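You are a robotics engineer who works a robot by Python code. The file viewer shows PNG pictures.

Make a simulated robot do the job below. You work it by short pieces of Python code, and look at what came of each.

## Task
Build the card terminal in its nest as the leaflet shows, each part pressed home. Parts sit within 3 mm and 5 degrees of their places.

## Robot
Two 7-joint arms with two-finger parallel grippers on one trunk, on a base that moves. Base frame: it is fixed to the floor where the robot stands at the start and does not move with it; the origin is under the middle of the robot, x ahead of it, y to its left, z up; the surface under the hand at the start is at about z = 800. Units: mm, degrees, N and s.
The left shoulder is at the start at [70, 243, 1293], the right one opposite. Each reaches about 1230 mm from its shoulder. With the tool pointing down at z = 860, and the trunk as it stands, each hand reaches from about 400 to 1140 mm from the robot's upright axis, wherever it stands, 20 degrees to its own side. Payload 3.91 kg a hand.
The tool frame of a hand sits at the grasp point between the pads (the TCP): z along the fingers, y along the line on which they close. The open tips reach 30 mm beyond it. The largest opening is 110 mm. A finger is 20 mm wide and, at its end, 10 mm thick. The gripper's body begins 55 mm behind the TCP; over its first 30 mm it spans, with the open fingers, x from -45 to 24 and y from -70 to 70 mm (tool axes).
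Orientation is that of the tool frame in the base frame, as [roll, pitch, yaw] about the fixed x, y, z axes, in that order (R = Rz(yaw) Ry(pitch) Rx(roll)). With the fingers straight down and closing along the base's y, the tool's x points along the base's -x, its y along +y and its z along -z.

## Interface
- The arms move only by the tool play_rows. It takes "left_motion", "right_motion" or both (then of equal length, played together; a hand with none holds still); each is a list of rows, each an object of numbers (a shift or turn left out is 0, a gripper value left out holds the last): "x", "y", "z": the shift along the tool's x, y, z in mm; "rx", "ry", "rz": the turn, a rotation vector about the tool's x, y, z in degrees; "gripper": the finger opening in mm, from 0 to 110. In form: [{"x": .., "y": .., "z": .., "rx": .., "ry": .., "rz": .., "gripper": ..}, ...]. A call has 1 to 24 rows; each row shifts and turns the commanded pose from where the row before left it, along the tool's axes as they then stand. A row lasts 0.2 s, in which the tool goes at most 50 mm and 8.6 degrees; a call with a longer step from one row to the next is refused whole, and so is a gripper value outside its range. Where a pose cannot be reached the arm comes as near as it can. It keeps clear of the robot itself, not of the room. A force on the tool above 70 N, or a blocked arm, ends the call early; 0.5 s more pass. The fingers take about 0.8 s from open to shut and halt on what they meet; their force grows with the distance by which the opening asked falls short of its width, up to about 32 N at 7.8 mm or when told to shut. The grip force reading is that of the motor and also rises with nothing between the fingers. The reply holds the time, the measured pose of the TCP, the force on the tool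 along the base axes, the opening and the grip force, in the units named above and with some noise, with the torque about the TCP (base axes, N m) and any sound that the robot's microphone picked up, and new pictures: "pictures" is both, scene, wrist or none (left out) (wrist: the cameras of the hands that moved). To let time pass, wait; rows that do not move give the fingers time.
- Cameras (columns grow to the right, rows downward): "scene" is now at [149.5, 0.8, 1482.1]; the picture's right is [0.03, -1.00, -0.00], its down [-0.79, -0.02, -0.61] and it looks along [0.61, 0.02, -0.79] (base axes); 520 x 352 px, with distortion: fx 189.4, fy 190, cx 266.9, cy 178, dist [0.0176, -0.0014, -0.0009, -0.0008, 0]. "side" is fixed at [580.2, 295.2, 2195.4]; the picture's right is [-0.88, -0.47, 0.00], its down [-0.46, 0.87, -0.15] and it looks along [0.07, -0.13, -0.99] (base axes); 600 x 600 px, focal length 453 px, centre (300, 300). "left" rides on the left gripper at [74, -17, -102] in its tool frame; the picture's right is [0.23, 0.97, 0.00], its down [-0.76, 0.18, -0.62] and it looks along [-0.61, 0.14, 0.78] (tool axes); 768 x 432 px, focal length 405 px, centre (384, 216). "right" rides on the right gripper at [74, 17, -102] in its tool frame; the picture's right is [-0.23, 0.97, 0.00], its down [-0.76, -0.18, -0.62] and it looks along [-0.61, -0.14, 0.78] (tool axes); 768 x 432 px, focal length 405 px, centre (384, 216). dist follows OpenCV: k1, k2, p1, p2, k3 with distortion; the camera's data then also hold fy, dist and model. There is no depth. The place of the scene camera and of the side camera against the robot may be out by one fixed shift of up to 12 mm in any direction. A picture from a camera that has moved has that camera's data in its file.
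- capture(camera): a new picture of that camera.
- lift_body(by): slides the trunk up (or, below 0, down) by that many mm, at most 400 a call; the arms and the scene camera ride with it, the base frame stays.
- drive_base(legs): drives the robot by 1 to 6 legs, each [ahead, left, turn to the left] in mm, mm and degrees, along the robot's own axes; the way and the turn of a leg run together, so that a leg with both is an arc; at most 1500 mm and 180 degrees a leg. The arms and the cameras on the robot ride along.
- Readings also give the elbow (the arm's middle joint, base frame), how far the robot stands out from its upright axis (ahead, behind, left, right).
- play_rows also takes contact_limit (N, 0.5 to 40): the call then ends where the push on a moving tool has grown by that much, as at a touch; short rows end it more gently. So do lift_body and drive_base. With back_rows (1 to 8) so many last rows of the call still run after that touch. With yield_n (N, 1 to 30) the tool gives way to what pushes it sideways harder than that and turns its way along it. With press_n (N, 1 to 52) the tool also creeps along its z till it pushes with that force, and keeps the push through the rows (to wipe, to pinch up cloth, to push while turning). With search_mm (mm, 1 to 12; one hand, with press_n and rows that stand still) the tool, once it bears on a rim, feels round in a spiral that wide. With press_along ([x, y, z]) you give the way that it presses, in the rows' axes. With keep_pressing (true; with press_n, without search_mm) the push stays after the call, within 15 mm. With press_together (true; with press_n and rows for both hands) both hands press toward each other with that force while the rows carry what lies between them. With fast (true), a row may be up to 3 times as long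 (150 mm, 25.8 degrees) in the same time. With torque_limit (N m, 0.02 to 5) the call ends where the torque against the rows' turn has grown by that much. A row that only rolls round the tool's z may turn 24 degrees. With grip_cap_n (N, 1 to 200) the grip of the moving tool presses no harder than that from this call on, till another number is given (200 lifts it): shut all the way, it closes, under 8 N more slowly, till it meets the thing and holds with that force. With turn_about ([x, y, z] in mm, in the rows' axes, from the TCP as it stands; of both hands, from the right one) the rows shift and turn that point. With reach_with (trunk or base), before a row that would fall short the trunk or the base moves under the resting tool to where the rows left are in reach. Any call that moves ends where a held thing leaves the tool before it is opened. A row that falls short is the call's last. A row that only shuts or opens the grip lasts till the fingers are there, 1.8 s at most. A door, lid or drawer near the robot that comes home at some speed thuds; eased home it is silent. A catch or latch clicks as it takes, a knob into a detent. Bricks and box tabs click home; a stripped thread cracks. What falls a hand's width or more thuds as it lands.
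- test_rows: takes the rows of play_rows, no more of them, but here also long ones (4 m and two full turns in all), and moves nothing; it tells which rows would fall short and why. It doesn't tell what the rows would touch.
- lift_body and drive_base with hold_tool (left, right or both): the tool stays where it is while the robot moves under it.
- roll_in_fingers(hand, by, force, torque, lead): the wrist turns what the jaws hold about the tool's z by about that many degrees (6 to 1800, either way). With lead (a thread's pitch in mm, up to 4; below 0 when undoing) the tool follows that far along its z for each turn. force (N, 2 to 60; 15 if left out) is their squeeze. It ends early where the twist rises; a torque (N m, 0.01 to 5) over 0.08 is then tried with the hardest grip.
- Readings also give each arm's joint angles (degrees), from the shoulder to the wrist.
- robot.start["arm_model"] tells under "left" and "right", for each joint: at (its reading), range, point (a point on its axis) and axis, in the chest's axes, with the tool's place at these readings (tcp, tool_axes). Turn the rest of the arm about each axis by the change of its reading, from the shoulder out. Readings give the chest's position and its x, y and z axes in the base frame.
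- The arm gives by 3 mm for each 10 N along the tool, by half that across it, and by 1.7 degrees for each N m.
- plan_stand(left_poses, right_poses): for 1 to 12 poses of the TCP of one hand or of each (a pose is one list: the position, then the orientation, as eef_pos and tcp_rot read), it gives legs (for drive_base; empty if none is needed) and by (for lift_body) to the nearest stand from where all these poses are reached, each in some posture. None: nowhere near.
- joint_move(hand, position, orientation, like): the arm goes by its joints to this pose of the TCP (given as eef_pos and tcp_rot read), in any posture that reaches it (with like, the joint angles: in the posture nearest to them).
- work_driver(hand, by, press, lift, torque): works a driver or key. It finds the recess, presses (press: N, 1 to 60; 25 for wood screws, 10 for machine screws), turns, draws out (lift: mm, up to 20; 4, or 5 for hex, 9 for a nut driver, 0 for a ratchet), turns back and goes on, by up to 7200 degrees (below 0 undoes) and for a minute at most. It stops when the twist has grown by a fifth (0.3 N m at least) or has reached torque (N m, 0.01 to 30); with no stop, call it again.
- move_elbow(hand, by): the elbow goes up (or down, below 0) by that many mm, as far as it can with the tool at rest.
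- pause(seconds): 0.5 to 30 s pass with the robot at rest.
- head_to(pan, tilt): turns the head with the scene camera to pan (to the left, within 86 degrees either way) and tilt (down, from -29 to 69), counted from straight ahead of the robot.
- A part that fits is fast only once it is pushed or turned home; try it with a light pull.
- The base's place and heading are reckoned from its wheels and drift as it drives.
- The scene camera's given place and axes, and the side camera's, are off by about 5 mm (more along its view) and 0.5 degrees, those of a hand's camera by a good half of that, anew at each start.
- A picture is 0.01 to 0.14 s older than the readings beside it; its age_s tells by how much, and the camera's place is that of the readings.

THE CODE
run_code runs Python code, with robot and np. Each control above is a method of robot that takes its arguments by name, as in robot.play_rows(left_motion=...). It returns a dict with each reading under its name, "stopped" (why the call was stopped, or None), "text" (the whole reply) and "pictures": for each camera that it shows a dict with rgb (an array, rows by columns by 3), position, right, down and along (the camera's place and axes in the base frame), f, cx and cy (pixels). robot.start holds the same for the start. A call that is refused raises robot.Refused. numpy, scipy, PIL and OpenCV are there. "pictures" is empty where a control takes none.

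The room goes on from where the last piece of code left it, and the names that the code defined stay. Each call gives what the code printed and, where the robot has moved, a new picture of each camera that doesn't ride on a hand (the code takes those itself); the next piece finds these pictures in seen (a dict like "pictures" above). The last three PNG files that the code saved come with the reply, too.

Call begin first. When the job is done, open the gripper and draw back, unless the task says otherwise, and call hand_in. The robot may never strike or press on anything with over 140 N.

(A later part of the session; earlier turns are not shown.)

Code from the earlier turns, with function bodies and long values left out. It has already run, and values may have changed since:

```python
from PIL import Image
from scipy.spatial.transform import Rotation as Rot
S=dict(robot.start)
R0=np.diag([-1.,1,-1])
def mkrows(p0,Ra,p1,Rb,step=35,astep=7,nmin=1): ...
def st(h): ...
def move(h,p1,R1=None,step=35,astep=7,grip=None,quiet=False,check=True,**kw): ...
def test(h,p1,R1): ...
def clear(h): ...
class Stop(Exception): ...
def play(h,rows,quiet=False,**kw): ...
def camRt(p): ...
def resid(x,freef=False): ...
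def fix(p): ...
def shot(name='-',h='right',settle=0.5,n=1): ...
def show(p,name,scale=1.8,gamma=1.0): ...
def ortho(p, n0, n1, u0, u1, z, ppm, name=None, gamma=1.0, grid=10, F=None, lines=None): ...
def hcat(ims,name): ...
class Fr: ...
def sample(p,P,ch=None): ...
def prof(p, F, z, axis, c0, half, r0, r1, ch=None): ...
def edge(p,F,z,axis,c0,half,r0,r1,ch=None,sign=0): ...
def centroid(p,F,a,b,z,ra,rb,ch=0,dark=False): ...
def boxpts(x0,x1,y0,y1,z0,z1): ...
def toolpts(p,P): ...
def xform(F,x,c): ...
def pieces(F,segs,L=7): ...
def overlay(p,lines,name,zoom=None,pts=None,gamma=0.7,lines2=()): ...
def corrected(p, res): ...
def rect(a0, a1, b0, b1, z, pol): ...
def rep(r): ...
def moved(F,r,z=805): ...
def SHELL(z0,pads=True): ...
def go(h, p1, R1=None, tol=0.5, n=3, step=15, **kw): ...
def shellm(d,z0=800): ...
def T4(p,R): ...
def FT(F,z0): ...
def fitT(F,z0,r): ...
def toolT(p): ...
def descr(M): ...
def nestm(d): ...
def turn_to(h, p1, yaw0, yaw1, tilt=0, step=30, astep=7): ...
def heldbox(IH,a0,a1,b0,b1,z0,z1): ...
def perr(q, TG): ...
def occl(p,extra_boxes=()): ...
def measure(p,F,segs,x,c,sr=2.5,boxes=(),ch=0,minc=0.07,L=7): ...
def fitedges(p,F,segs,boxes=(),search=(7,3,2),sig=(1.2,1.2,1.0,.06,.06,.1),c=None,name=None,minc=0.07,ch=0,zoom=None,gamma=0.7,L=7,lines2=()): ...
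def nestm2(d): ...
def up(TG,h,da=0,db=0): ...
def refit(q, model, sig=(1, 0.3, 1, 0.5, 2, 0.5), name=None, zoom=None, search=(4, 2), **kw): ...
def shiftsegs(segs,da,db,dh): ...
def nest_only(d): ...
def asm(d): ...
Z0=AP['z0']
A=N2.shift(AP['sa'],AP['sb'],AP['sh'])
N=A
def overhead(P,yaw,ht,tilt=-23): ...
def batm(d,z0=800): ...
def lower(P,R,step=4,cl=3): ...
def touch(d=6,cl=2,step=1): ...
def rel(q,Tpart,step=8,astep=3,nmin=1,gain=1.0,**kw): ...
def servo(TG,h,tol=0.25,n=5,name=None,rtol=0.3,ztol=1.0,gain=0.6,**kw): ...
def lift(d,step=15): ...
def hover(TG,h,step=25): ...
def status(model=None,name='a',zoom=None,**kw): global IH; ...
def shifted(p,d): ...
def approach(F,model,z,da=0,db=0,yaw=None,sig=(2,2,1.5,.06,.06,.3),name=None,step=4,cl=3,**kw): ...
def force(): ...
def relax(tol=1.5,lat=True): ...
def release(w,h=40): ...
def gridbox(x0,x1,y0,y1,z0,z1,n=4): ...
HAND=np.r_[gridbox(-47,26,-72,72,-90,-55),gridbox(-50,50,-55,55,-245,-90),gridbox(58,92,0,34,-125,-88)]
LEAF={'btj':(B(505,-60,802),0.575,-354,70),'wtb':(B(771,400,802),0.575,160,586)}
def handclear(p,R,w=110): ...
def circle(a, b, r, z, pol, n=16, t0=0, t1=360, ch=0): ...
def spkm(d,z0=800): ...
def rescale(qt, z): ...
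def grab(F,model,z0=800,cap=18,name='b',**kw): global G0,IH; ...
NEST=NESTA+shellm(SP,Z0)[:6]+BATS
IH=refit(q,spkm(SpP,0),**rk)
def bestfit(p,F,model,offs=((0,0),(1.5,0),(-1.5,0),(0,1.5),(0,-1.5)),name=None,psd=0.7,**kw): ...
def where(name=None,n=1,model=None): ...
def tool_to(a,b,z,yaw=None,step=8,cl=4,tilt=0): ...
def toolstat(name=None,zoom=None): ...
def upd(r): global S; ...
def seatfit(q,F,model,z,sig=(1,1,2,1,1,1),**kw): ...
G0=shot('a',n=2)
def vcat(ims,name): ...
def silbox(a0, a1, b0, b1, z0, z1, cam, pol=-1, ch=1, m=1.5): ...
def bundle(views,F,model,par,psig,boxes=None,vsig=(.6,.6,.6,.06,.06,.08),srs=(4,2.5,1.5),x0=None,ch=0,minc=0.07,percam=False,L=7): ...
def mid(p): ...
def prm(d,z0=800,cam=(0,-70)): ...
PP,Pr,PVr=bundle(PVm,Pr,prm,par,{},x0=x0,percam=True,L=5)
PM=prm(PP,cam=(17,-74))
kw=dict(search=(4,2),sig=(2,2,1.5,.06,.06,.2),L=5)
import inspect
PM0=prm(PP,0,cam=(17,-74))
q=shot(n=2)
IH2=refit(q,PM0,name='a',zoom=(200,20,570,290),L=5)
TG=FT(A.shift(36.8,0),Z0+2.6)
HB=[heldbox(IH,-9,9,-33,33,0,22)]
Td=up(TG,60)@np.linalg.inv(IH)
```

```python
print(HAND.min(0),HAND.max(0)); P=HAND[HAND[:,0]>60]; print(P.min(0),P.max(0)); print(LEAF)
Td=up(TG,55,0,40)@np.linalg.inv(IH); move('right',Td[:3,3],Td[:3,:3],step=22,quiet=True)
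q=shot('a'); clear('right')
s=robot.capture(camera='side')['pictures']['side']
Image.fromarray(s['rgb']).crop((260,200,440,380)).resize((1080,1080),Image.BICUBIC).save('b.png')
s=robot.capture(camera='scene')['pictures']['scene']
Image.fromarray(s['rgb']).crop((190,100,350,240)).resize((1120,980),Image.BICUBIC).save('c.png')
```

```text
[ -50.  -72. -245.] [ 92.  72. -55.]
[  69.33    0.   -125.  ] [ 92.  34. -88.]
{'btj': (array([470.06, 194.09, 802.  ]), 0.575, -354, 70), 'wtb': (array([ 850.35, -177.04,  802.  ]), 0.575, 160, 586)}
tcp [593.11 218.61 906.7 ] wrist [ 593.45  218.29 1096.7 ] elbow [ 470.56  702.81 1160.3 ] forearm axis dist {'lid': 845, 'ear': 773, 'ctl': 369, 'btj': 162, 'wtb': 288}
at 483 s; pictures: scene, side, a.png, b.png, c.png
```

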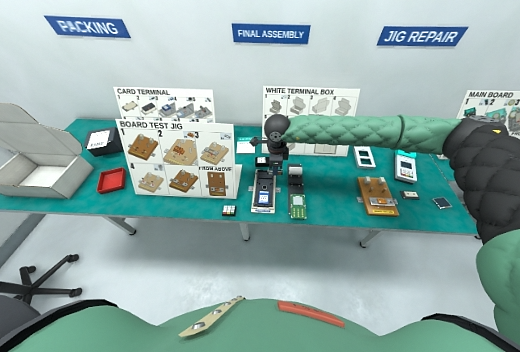

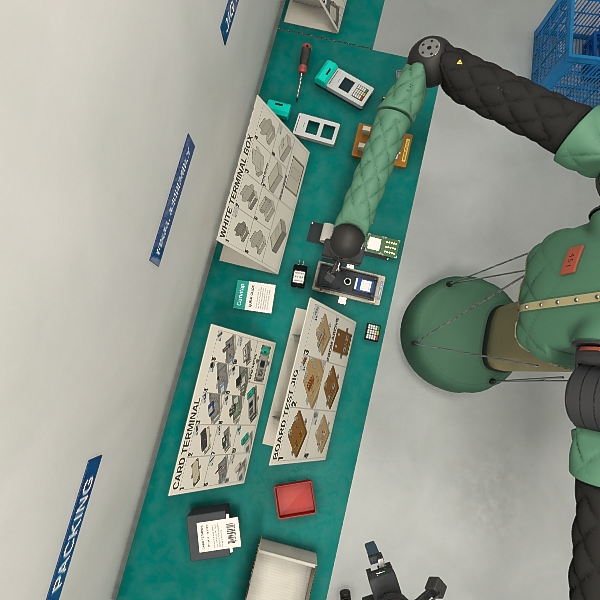

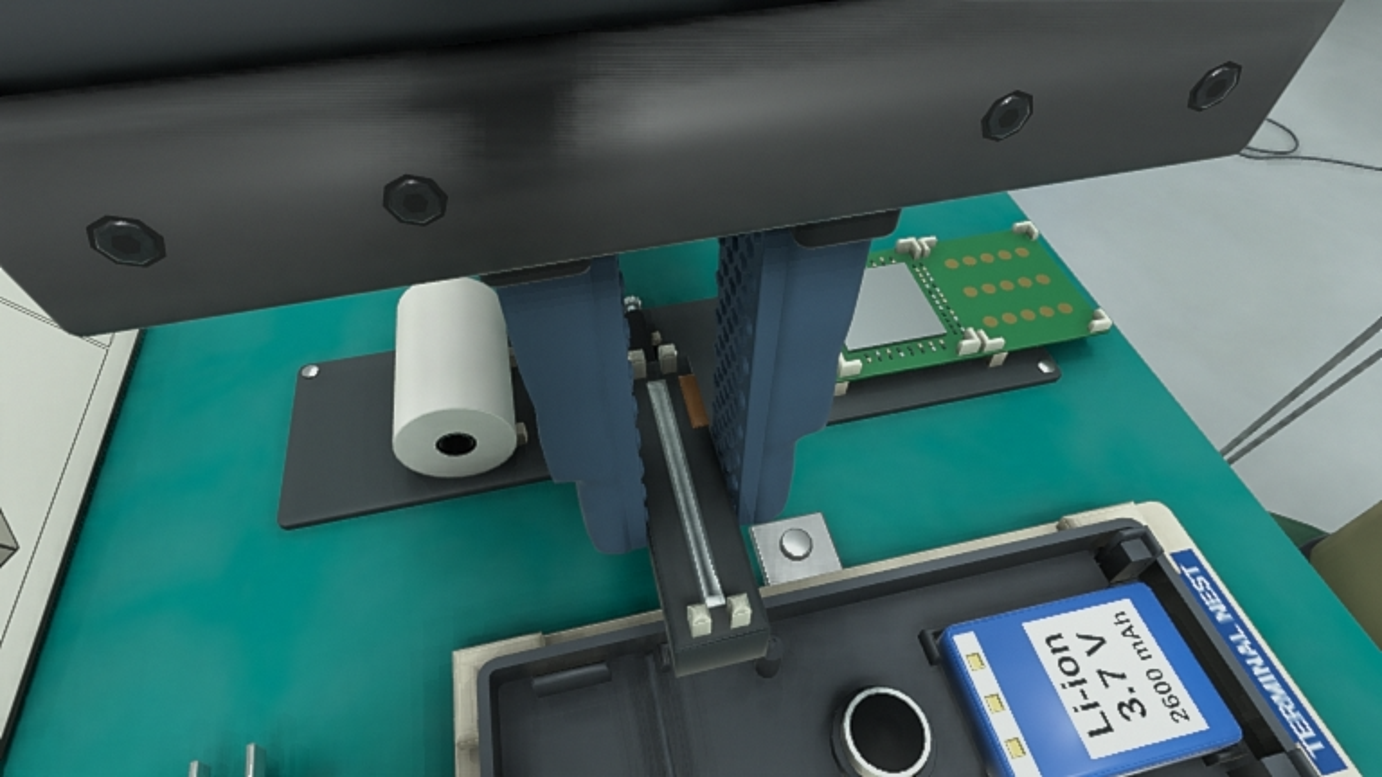

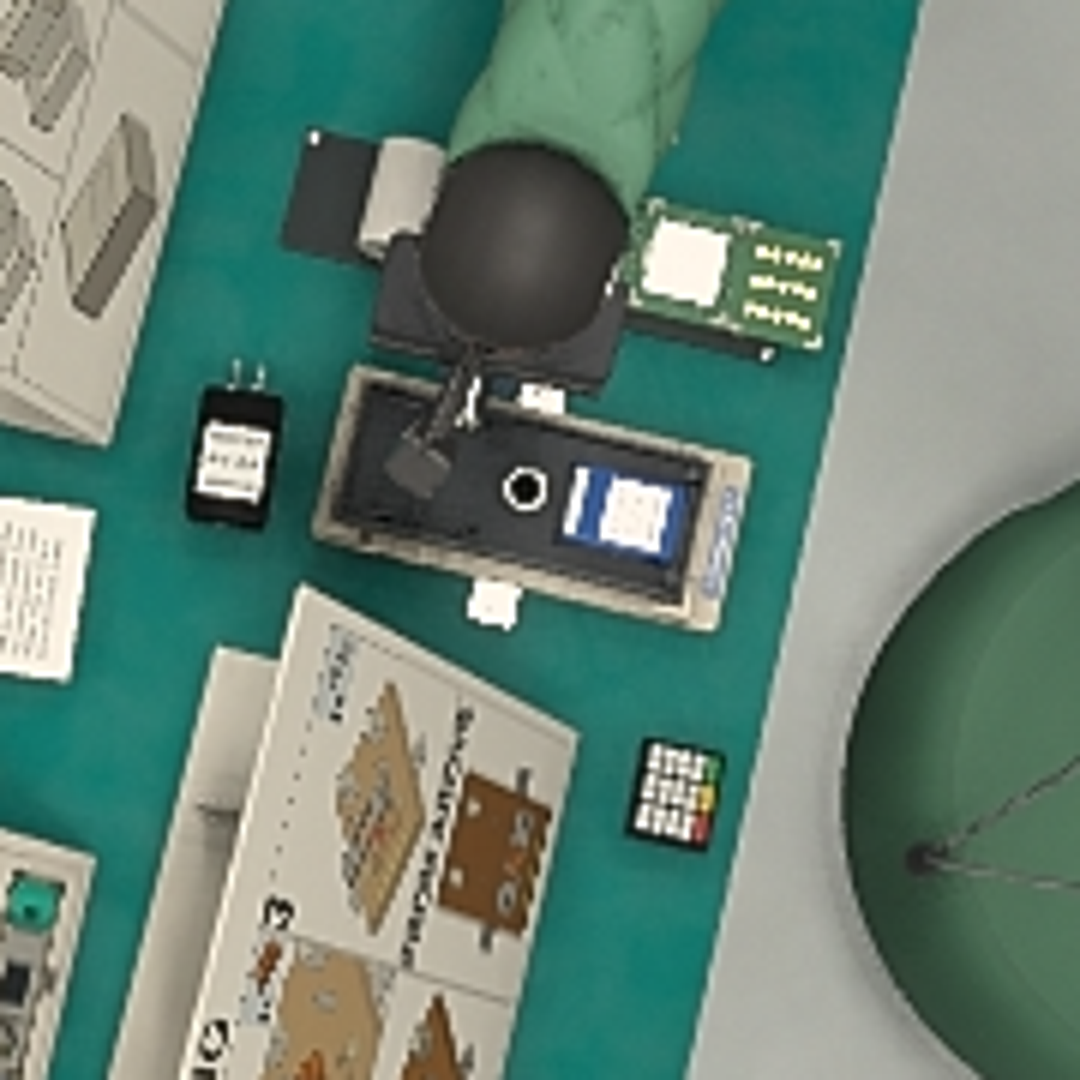

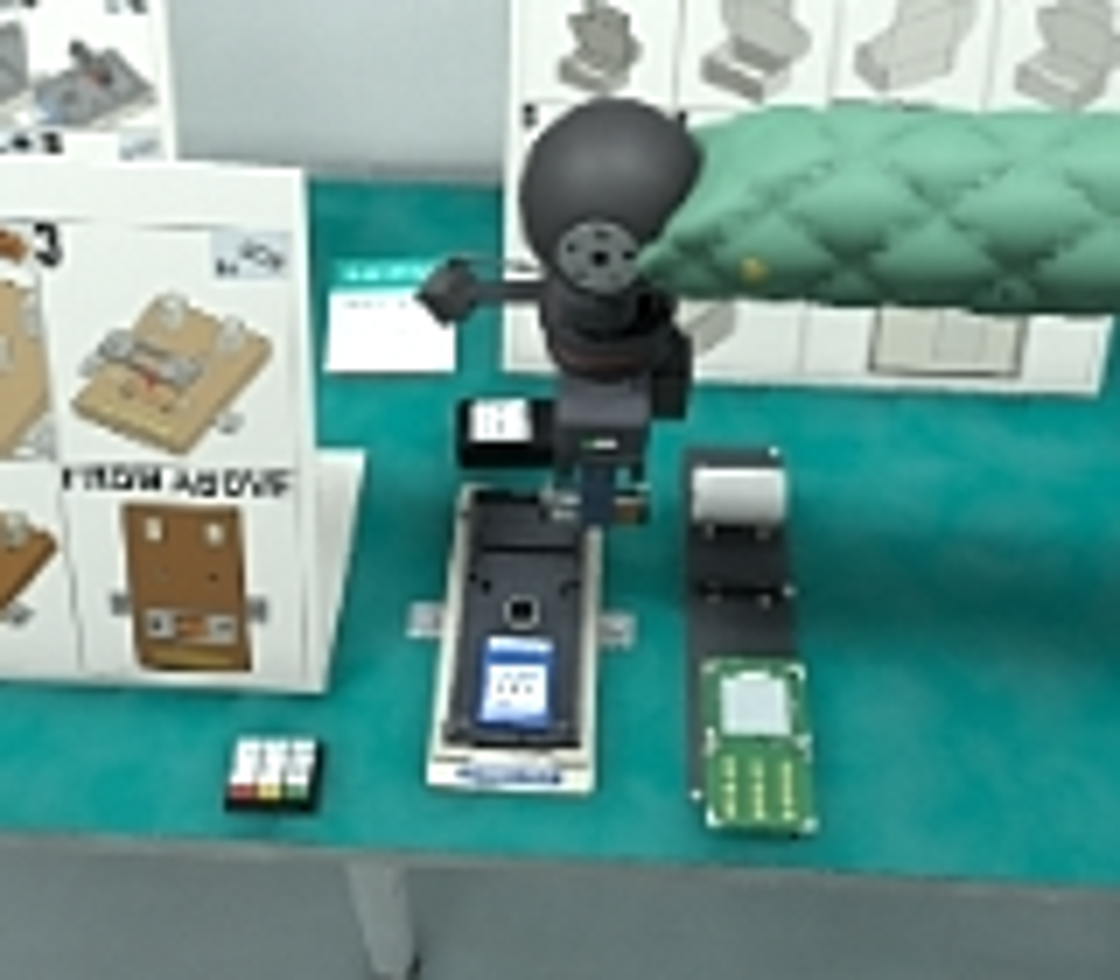

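```python
Td=up(TG,22,0,0)@np.linalg.inv(IH); r=move('right',Td[:3,3],Td[:3,:3],step=8,quiet=True,contact_limit=4); print(r['stopped'])
q=where('a',n=2); print(perr(q,TG),q['fit']['n'],q['fit']['rms'],q['fit']['sd'],q['off'])
s=robot.capture(camera='scene')['pictures']['scene']
Image.fromarray(s['rgb']).crop((190,100,350,240)).resize((1120,980),Image.BICUBIC).save('c.png')
```

```text
None
(array([ 1.48,  0.79, 18.25]), array([-0.32, -0.1 ,  0.04])) 108 1.084910930480004 [0.22 0.14 0.17 0.05 0.05 0.05] [ 0.72  0.57 -1.85]
at 486 s; pictures: scene, side, a.png, c.png
```

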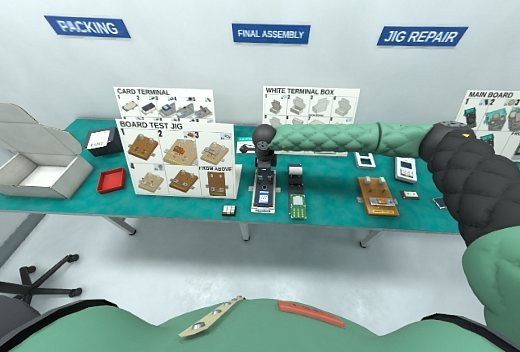

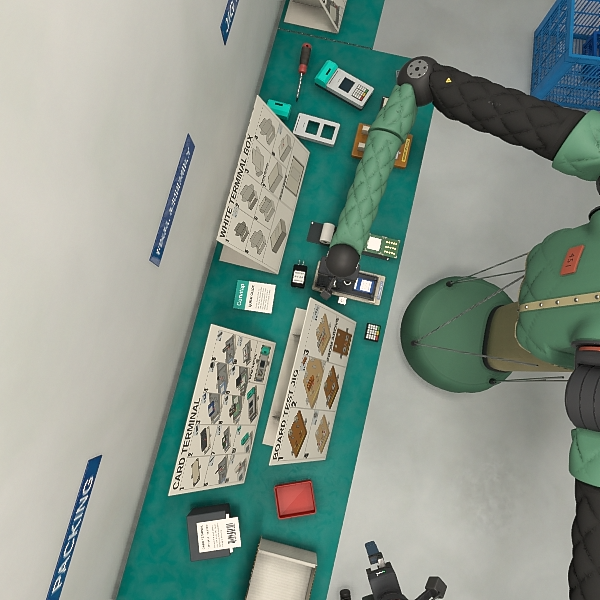

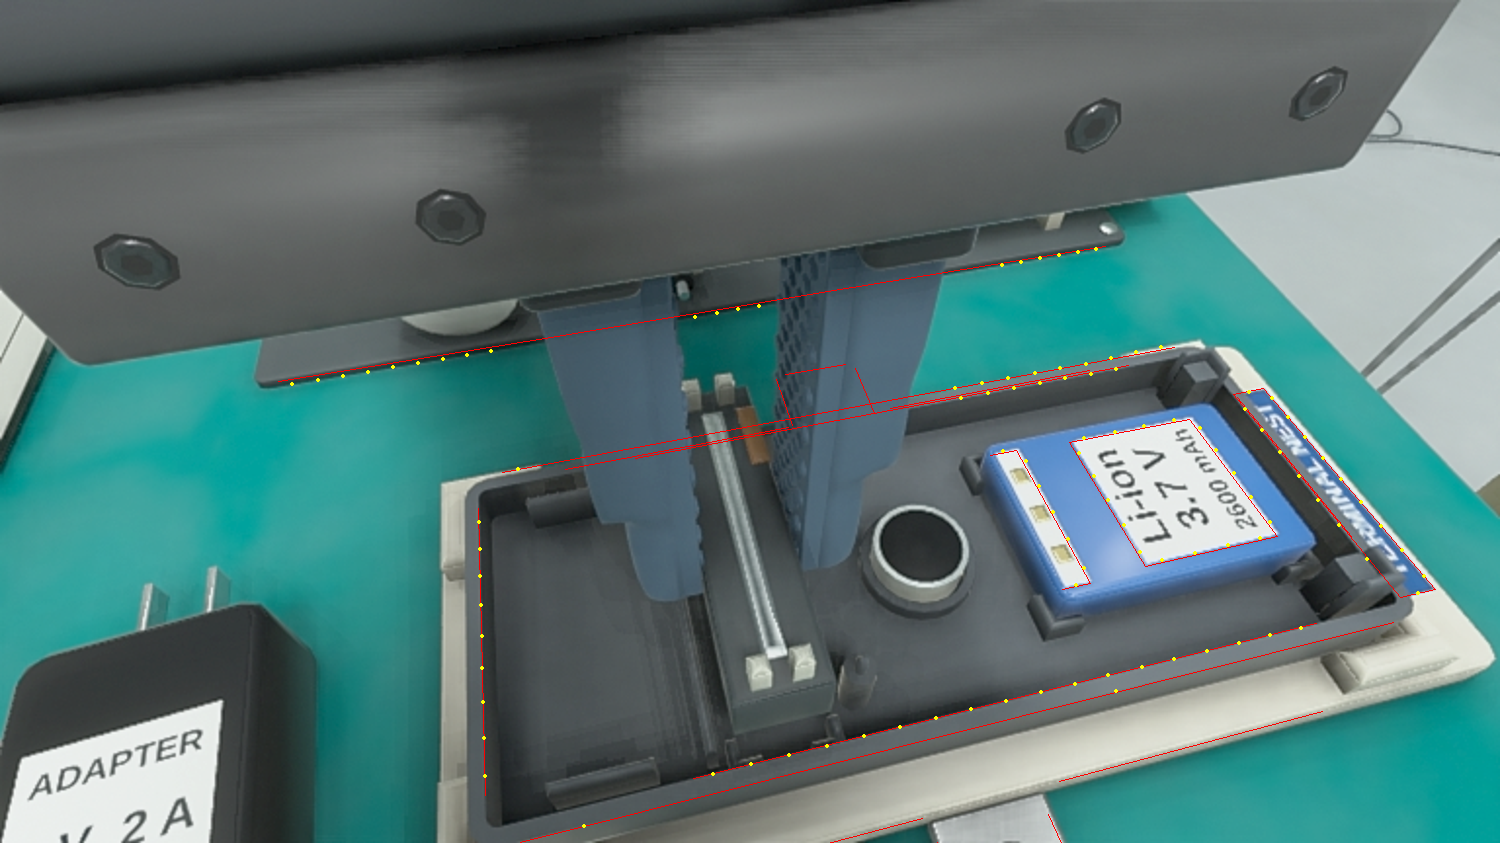

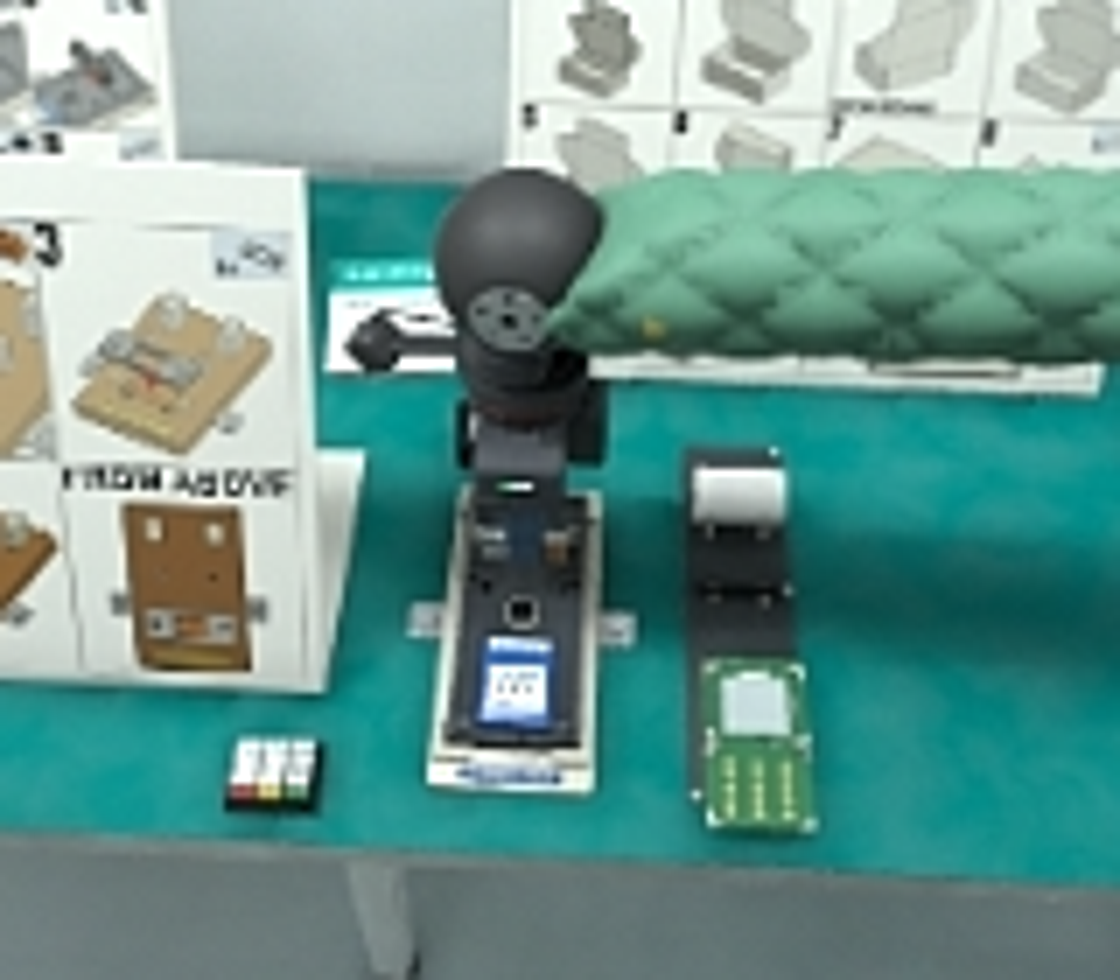

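```python
q0=shot(n=4)
for sg in (.06,.2,.6):
    q=bestfit(q0,N,NEST,boxes=HB,search=(4,2),sig=(2,2,2,sg,sg,sg)); print(sg,perr(q,TG),q['fit']['n'],'rms %.2f'%q['fit']['rms'],q['fit']['x'],q['off'])
overlay(q,[np.array([N(*s[0]),N(*s[1])]) for s in NEST],'a',None,q['fit']['U'])
ln=[np.array([A(a,b,Z0+2.6+4) for a,b in [(27.8,-33),(45.7,-33),(45.7,33),(27.8,33),(27.8,-33)]])]
overlay(q,ln,'b',(300,10,440,120),gamma=.5)
I=ortho(q,10,65,-45,-10,Z0+2.6+4,20,'c',F=A,grid=5,gamma=.45)
```

```text
0.06 (array([ 1.54,  0.85, 18.32]), array([-0.32, -0.11,  0.05])) 109 rms 1.07 [ 0.79 -0.41  2.05  0.12  0.03  0.03] [ 0.68  0.57 -1.89]
0.2 (array([ 1.61,  1.15, 17.79]), array([-0.97, -0.21, -0.08])) 105 rms 0.45 [ 1.13 -1.66  3.39  0.72  0.3   0.16] [ 0.65  0.7  -2.42]
0.6 (array([ 1.61,  1.17, 17.69]), array([-1.04, -0.22, -0.07])) 104 rms 0.40 [ 1.19 -1.81  3.57  0.79  0.32  0.15] [ 0.63  0.73 -2.52]
at 486 s; pictures: scene, side, a.png, b.png, c.png
```

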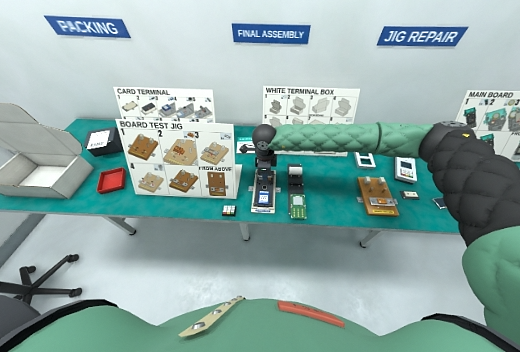

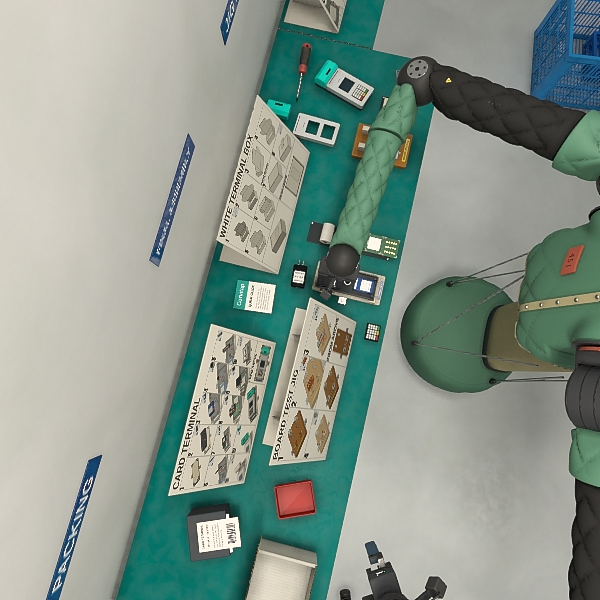

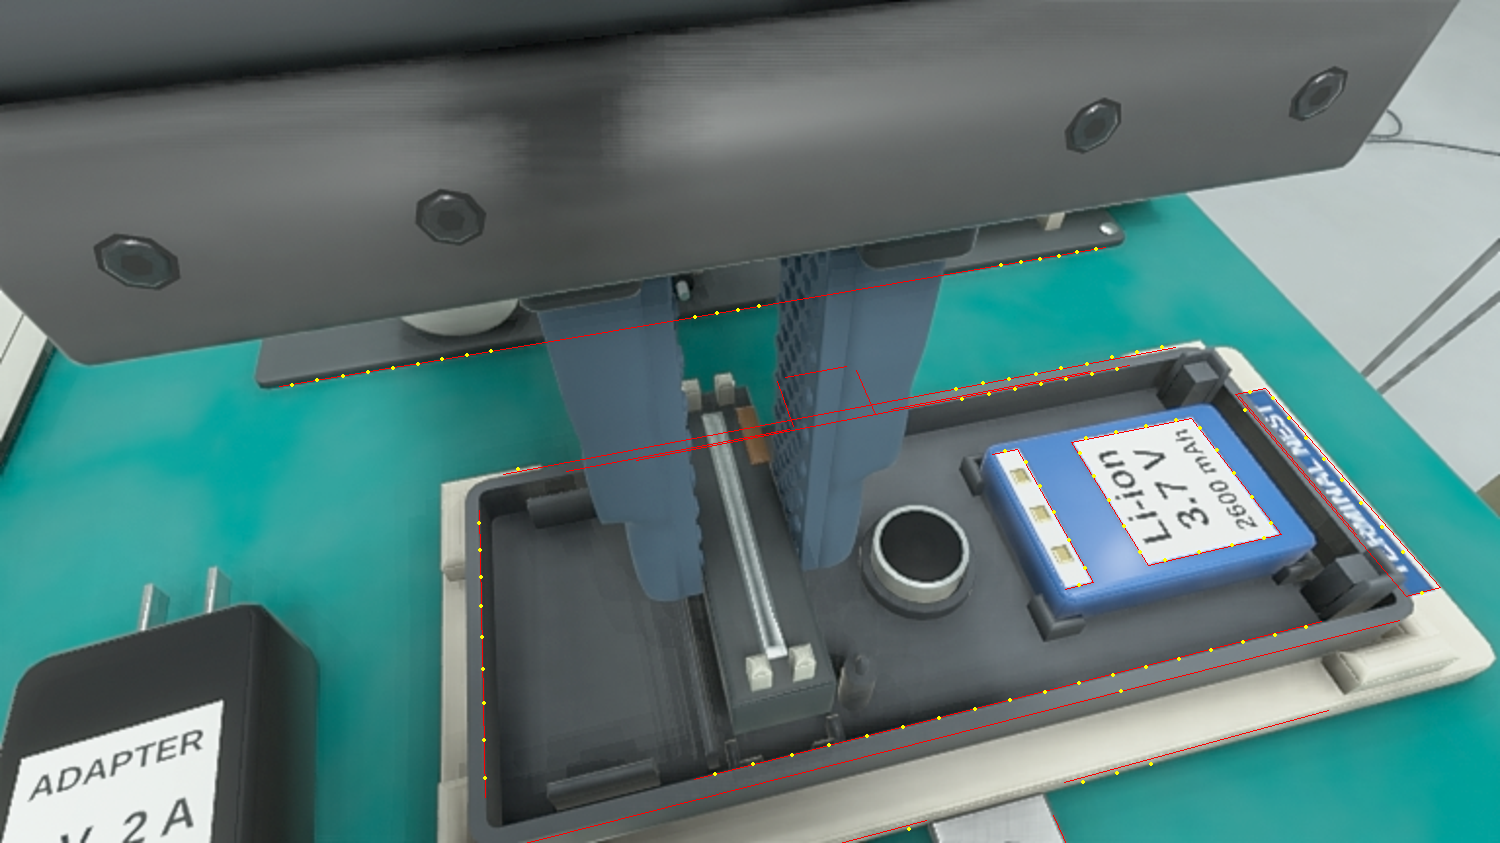

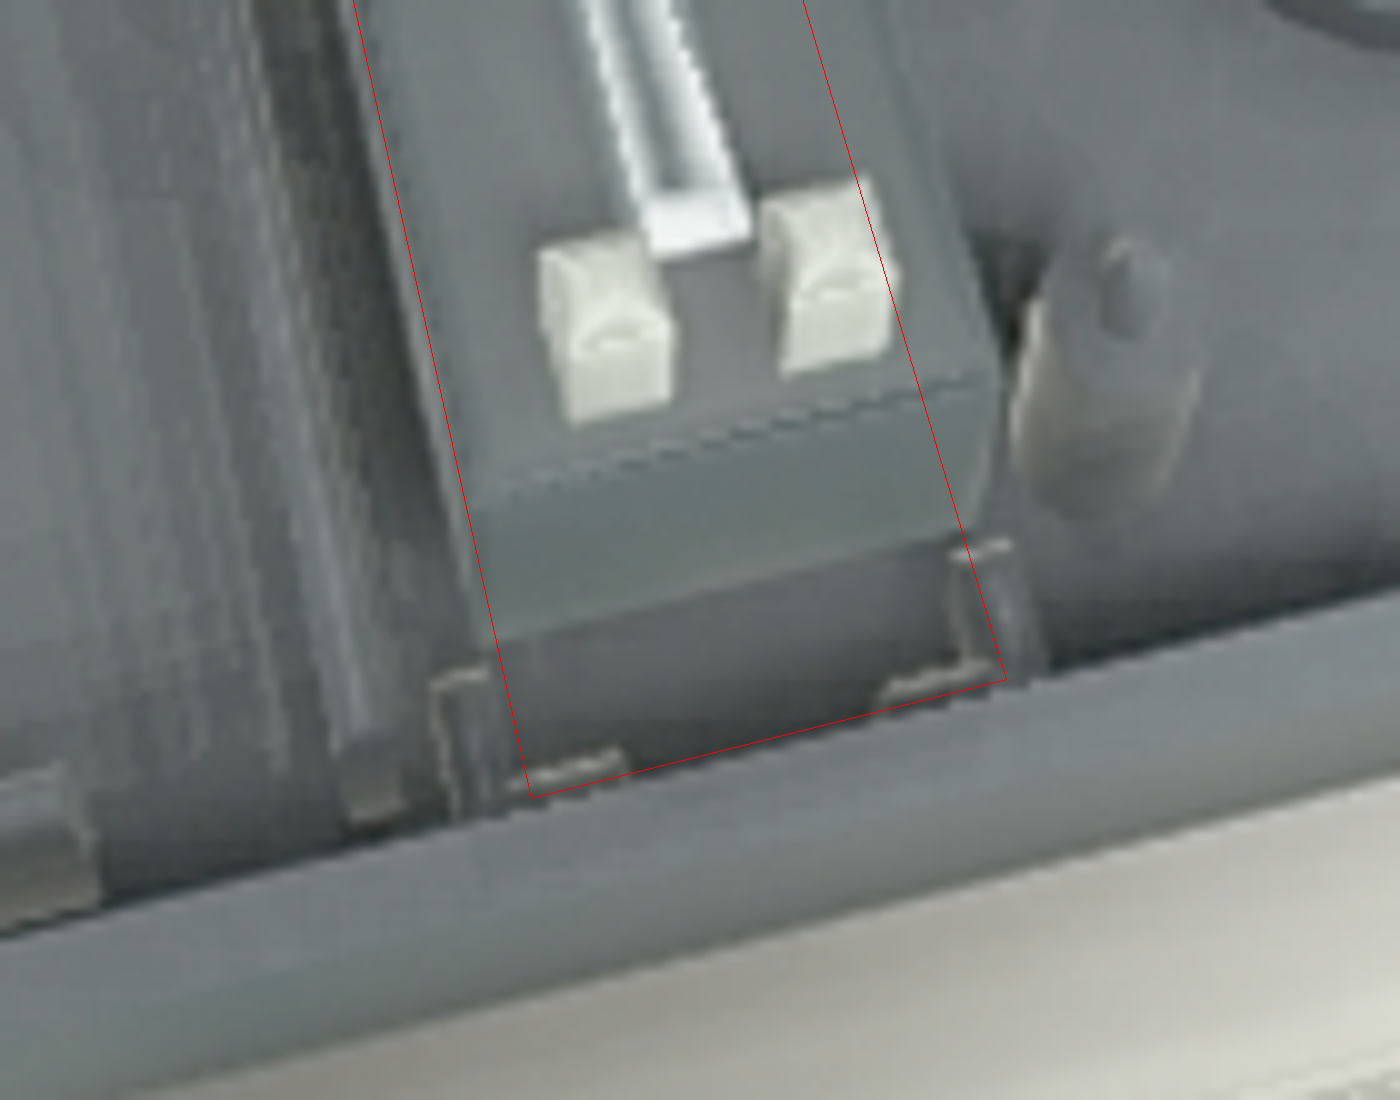

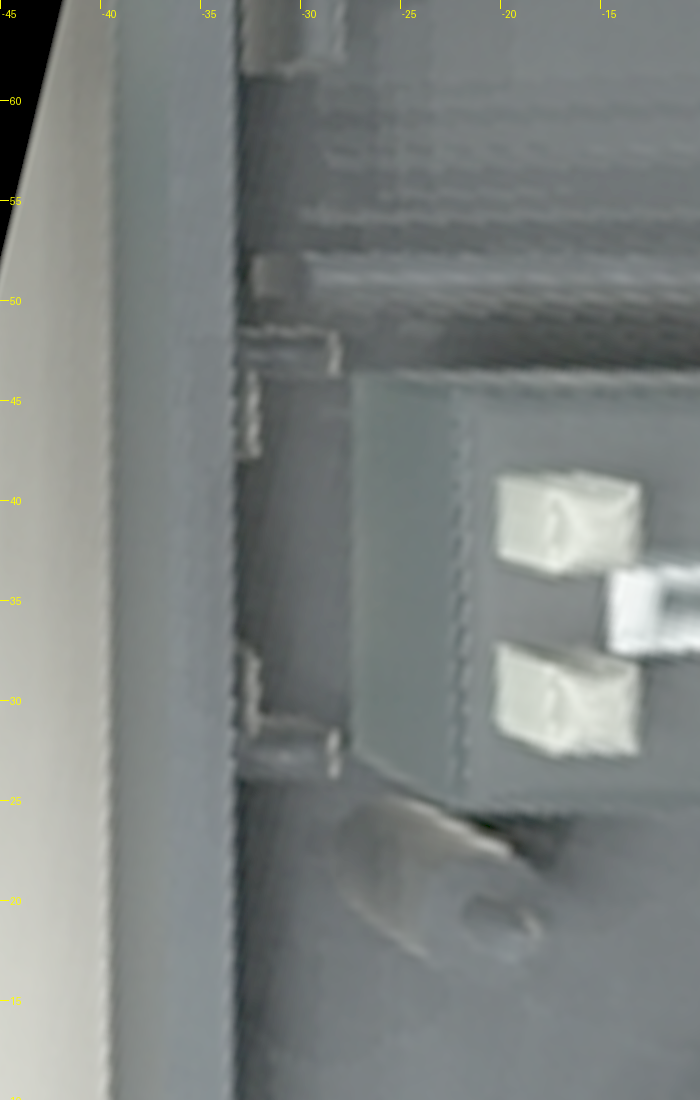

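```python
WS=(2,2,2,.4,.4,.3)
def where(name=None,n=1,model=None):
    return bestfit(shot(n=n),N,model or NEST,name=name,boxes=HB,search=(4,2),sig=WS,psd=1.2)
def relp(q,TG,h,gain=1.0,step=8,da=0,db=0,yaw=True,tilt=0,**kw):
    # correct the held part's place (and yaw); tilt only by the given share
    Tc=toolT(q); Pc=Tc@IH; Tp=up(TG,h,da,db); P=np.eye(4)
    P[:3,3]=Pc[:3,3]+(Tp[:3,3]-Pc[:3,3])*[gain,gain,1]
    rv=Rot.from_matrix(Tp[:3,:3]@Pc[:3,:3].T).as_rotvec()*np.array([tilt,tilt,gain if yaw else 0])
    P[:3,:3]=Rot.from_rotvec(rv).as_matrix()@Pc[:3,:3]; Td=P@np.linalg.inv(IH)
    return play('right',mkrows(q['tp'],q['tR'],Td[:3,3],Td[:3,:3],step,3,1),quiet=True,**kw)
def servo(TG,h,tol=0.25,n=5,name=None,rtol=0.3,ztol=1.0,gain=0.6,tilt=0,**kw):
    for i in range(n+1):
        q=where(name); e,r=perr(q,TG); print('  servo',e,r,'n',q['fit']['n'],'rms %.2f'%q['fit']['rms'],'F',S['right_ft_force'])
        if (np.abs(e[:2]).max()<tol and abs(e[2]-h)<ztol and abs(r[2])<rtol) or i==n: break
        rr=relp(q,TG,h,gain=gain if np.abs(e[:2]).max()<1.5 else 0.9,tilt=tilt,**kw)
        if rr['stopped']: q=where(name); print('  touched',perr(q,TG)); break
    return q
TG=FT(A.shift(37.3,0),Z0+2.6)
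q=servo(TG,8,contact_limit=3,step=4)
q=where(n=4); print(perr(q,TG))
overlay(q,[],'b',(300,20,440,130),gamma=.5)
I=ortho(q,10,65,-45,-10,Z0+2.6+6,20,'c',F=A,grid=5,gamma=.45)
```

```text
servo [ 1.12  1.16 17.72] [-1.03 -0.22 -0.07] n 103 rms 0.40 F [0.1, 0.3, -0.4]
  servo [-1.81 -1.42 11.99] [ 0.55 -0.45  0.13] n 88 rms 0.23 F [-0.7, 0.7, -0.1]
  servo [-0.34 -0.    7.64] [ 0.37 -0.31  0.11] n 71 rms 0.21 F [-1.0, -0.4, 0.2]
  servo [-0.37  0.05  7.67] [ 0.39 -0.33  0.1 ] n 72 rms 0.20 F [-0.2, 0.5, 0.6]
  servo [-0.52  0.24  8.8 ] [ 0.46 -0.41 -0.32] n 78 rms 0.17 F [0.0, 0.4, -0.2]
  servo [-0.7   0.34  7.53] [ 0.48 -0.27 -0.31] n 70 rms 0.16 F [-0.8, -0.8, 1.1]
(array([-0.72,  0.35,  7.51]), array([ 0.48, -0.27, -0.3 ]))
at 493 s; pictures: scene, side, b.png, c.png
```

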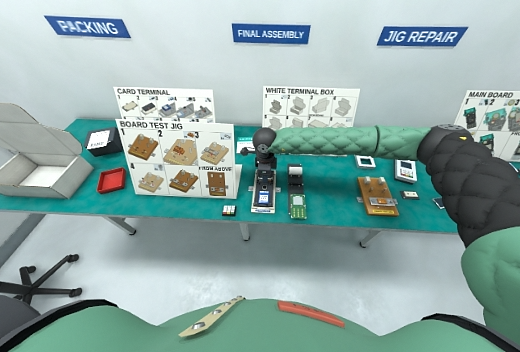

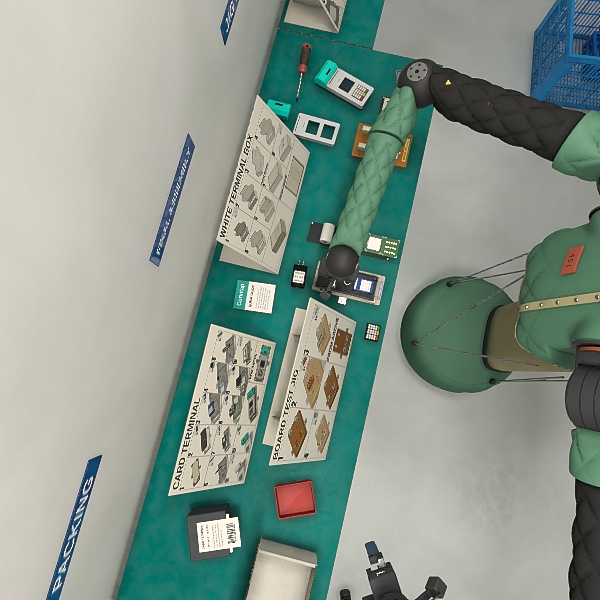

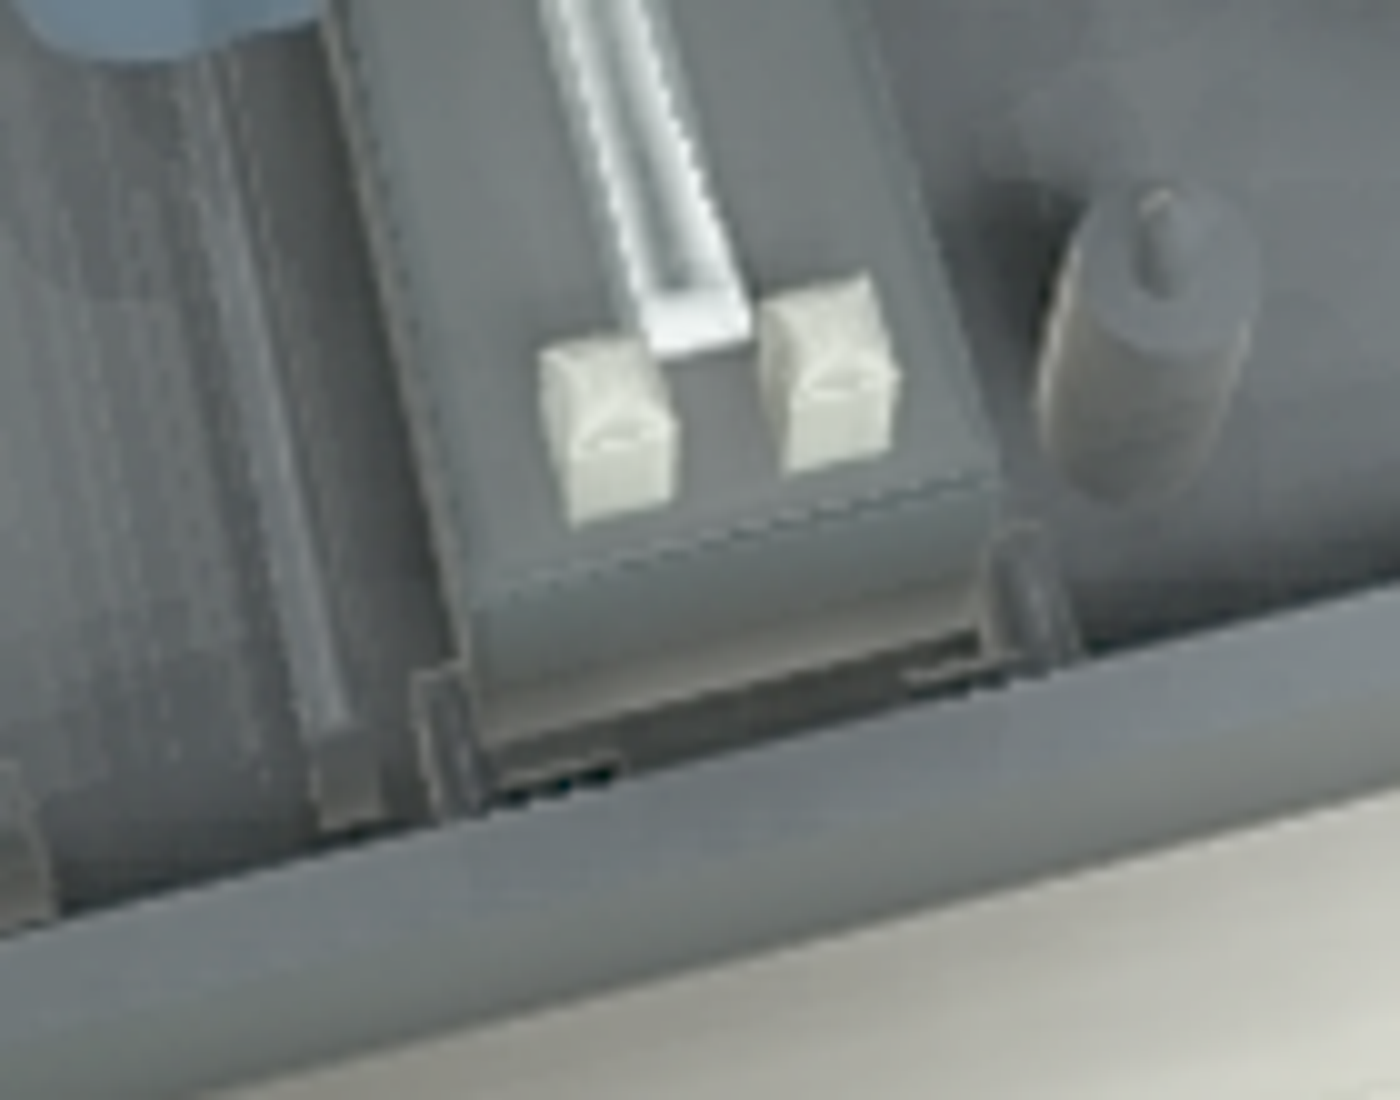

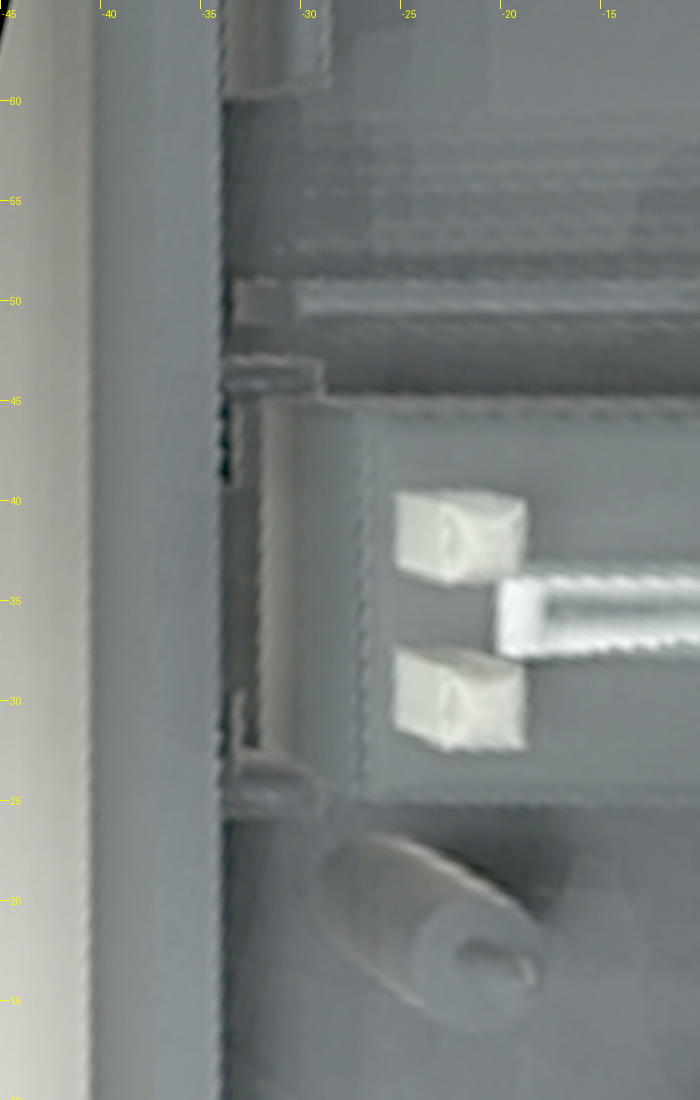

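```python
overlay(q,[np.array([N(*s[0]),N(*s[1])]) for s in NEST],'a',None,q['fit']['U'])
print(q['fit']['x'],q['off'])
for i,s in enumerate(NEST): print(i,np.round(s[0],1),np.round(s[1],1),s[2:], (q['fit']['k']==i).sum())
```

```text
[ 0.94  0.8  -1.74 -0.54  0.22 -0.05] [-1.93 -0.21  1.  ]
0 [-71.2  47.9 806.6] [-13.2  47.8 806.6] (1,) 0
1 [ 14.8  47.8 806.6] [ 72.8  47.8 806.6] (1,) 0
2 [ 72.7 -48.3 806.6] [ 14.7 -48.3 806.6] (1,) 2
3 [-13.3 -48.2 806.6] [-71.3 -48.2 806.6] (1,) 8
4 [ 12.5  68.8 802. ] [ 12.5  51.8 802. ] (1,) 0
5 [ 12.4 -52.2 802. ] [ 12.4 -69.2 802. ] (1,) 0
6 [-10.9  51.8 800.5] [-10.9  68.8 800.5] (1,) 0
7 [-11.  -69.2 800.5] [-11.  -52.2 800.5] (1,) 0
8 [ -8.2  69.9 802. ] [  9.8  69.9 802. ] (1,) 0
9 [  9.7 -70.3 802. ] [ -8.3 -70.3 802. ] (1,) 0
10 [-113.    30.4  807.6] [-104.    30.4  807.6] (-1,) 1
11 [-104.    30.4  807.6] [-104.   -30.7  807.6] (-1,) 0
12 [-104.   -30.7  807.6] [-113.   -30.7  807.6] (-1,) 0
13 [-113.   -30.7  807.6] [-113.    30.4  807.6] (-1,) 6
14 [-21.2 102.7 800. ] [ 80.8 102.6 800. ] (1, 1) 3
15 [ 80.8 102.6 800. ] [150.8 102.6 800. ] (1, 1) 9
16 [-109.2  102.7  800. ] [-21.2 102.7 800. ] (1, 1) 0
17 [ -39.3 -116.1  802.7] [ 130.7 -116.4  802.7] (1, 0) 0
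18 [ 137.4 -120.3  802.7] [ 137.4 -190.3  802.7] (1, 0) 0
19 [-85.   38.8 821.5] [ 85.   38.8 821.5] (0,) 3
20 [ 85.  -38.8 821.5] [-85.  -38.8 821.5] (0,) 2
21 [-70.   35.5 821.8] [ 55.   35.5 821.8] (-1,) 6
22 [ 55.  -35.5 821.8] [-70.  -35.5 821.8] (-1,) 18
23 [ 90.4  30.  821.8] [ 90.4 -30.  821.8] (-1,) 9
24 [-90.4 -20.  821.8] [-90.4  20.  821.8] (-1,) 0
25 [-74.9  16.5 821.9] [-43.9  16.6 821.9] (1,) 0
26 [-43.9  16.6 821.9] [-43.8 -16.5 821.9] (1,) 0
27 [-43.8 -16.5 821.9] [-74.8 -16.5 821.9] (1,) 0
28 [-74.8 -16.5 821.9] [-74.9  16.5 821.9] (1,) 1
29 [-24.5 -17.4 821.9] [-30.8 -17.4 821.9] (1,) 0
30 [-30.8 -17.4 821.9] [-30.9  17.5 821.9] (1,) 1
31 [-30.9  17.5 821.9] [-24.6  17.5 821.9] (1,) 0
at 493 s; pictures: a.png
```

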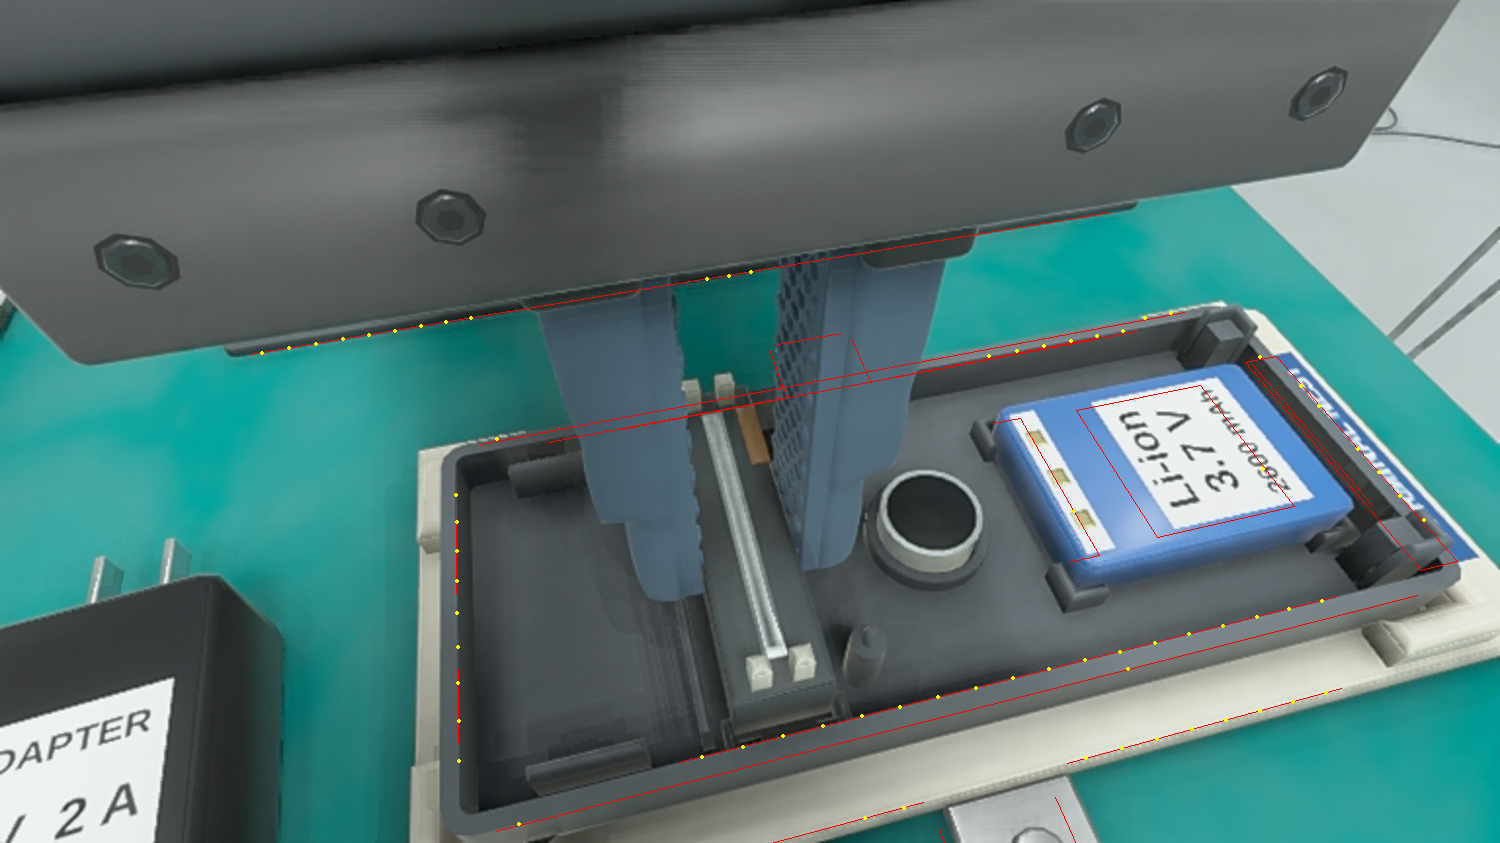

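```python
def rotated(p,rv,c):
    Rm=Rot.from_rotvec(np.radians(rv)).as_matrix(); q=dict(p)
    for k in('position','tp'): q[k]=c+Rm@(np.array(p[k])-c)
    for k in('right','down','along'): q[k]=Rm@np.array(p[k])
    q['tR']=Rm@p['tR']; return q
def robustfit(p,F,model,boxes=(),sig=(2,2,2,.4,.4,.3),psd=1.5,name=None,offs=None,search=(4,2),**kw):
    best=None; d0=(p['rp']-p['tp'])/2; mid=p['tp']+d0; res=[]
    offs=offs or [(0,0,0),(0,0,-2.5),(0,0,2.5),(1.8,0,-1),(-1.8,0,-1),(0,1.8,-1),(0,-1.8,-1),(1.5,1.5,-2.5),(-1.5,-1.5,1.5)]
    for da,db,dz in offs:
        p2=shifted(p,d0+F.ea*da+F.eb*db+np.array([0,0,dz]))
        try:
            r=fitedges(p2,F,model,boxes=boxes,sig=sig,search=(7,4,2),**kw)
        except Stop: continue
        q=corrected(p2,r); d=q['tp']-mid
        sc=np.exp(-(r['r']/0.6)**2).sum()-0.5*((d/psd)**2).sum(); res.append(round(sc))
        if best is None or sc>best[0]: best=(sc,q,r,d)
    if best is None: raise Stop('no fit')
    sc,q,r,d=best; q['fit']=r; q['off']=d; q['score']=sc; q['all']=res
    if name: overlay(q,[np.array([F(*s[0]),F(*s[1])]) for s in model],name,None,r['U'])
    return q
import time
t0=time.time(); q0=shot(n=2); q=robustfit(q0,N,NEST,boxes=HB,name='a'); print(time.time()-t0,perr(q,TG),q['fit']['n'],q['fit']['rms'],q['fit']['x'],q['off'],q['all'])
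I=ortho(q,10,65,-45,-10,Z0+2.6+5,20,'c',F=A,grid=5,gamma=.45)
```

```text
4.391346216201782 (array([0.56, 2.13, 3.09]), array([-0.95, -0.06, -0.45])) 99 0.48378674873459276 [0.46 0.76 3.55 0.89 0.37 0.1 ] [-0.36 -0.65 -3.31] [60, 59, 43, 58, 51, 58, 60, 58, 57]
at 494 s; pictures: scene, side, a.png, c.png
```

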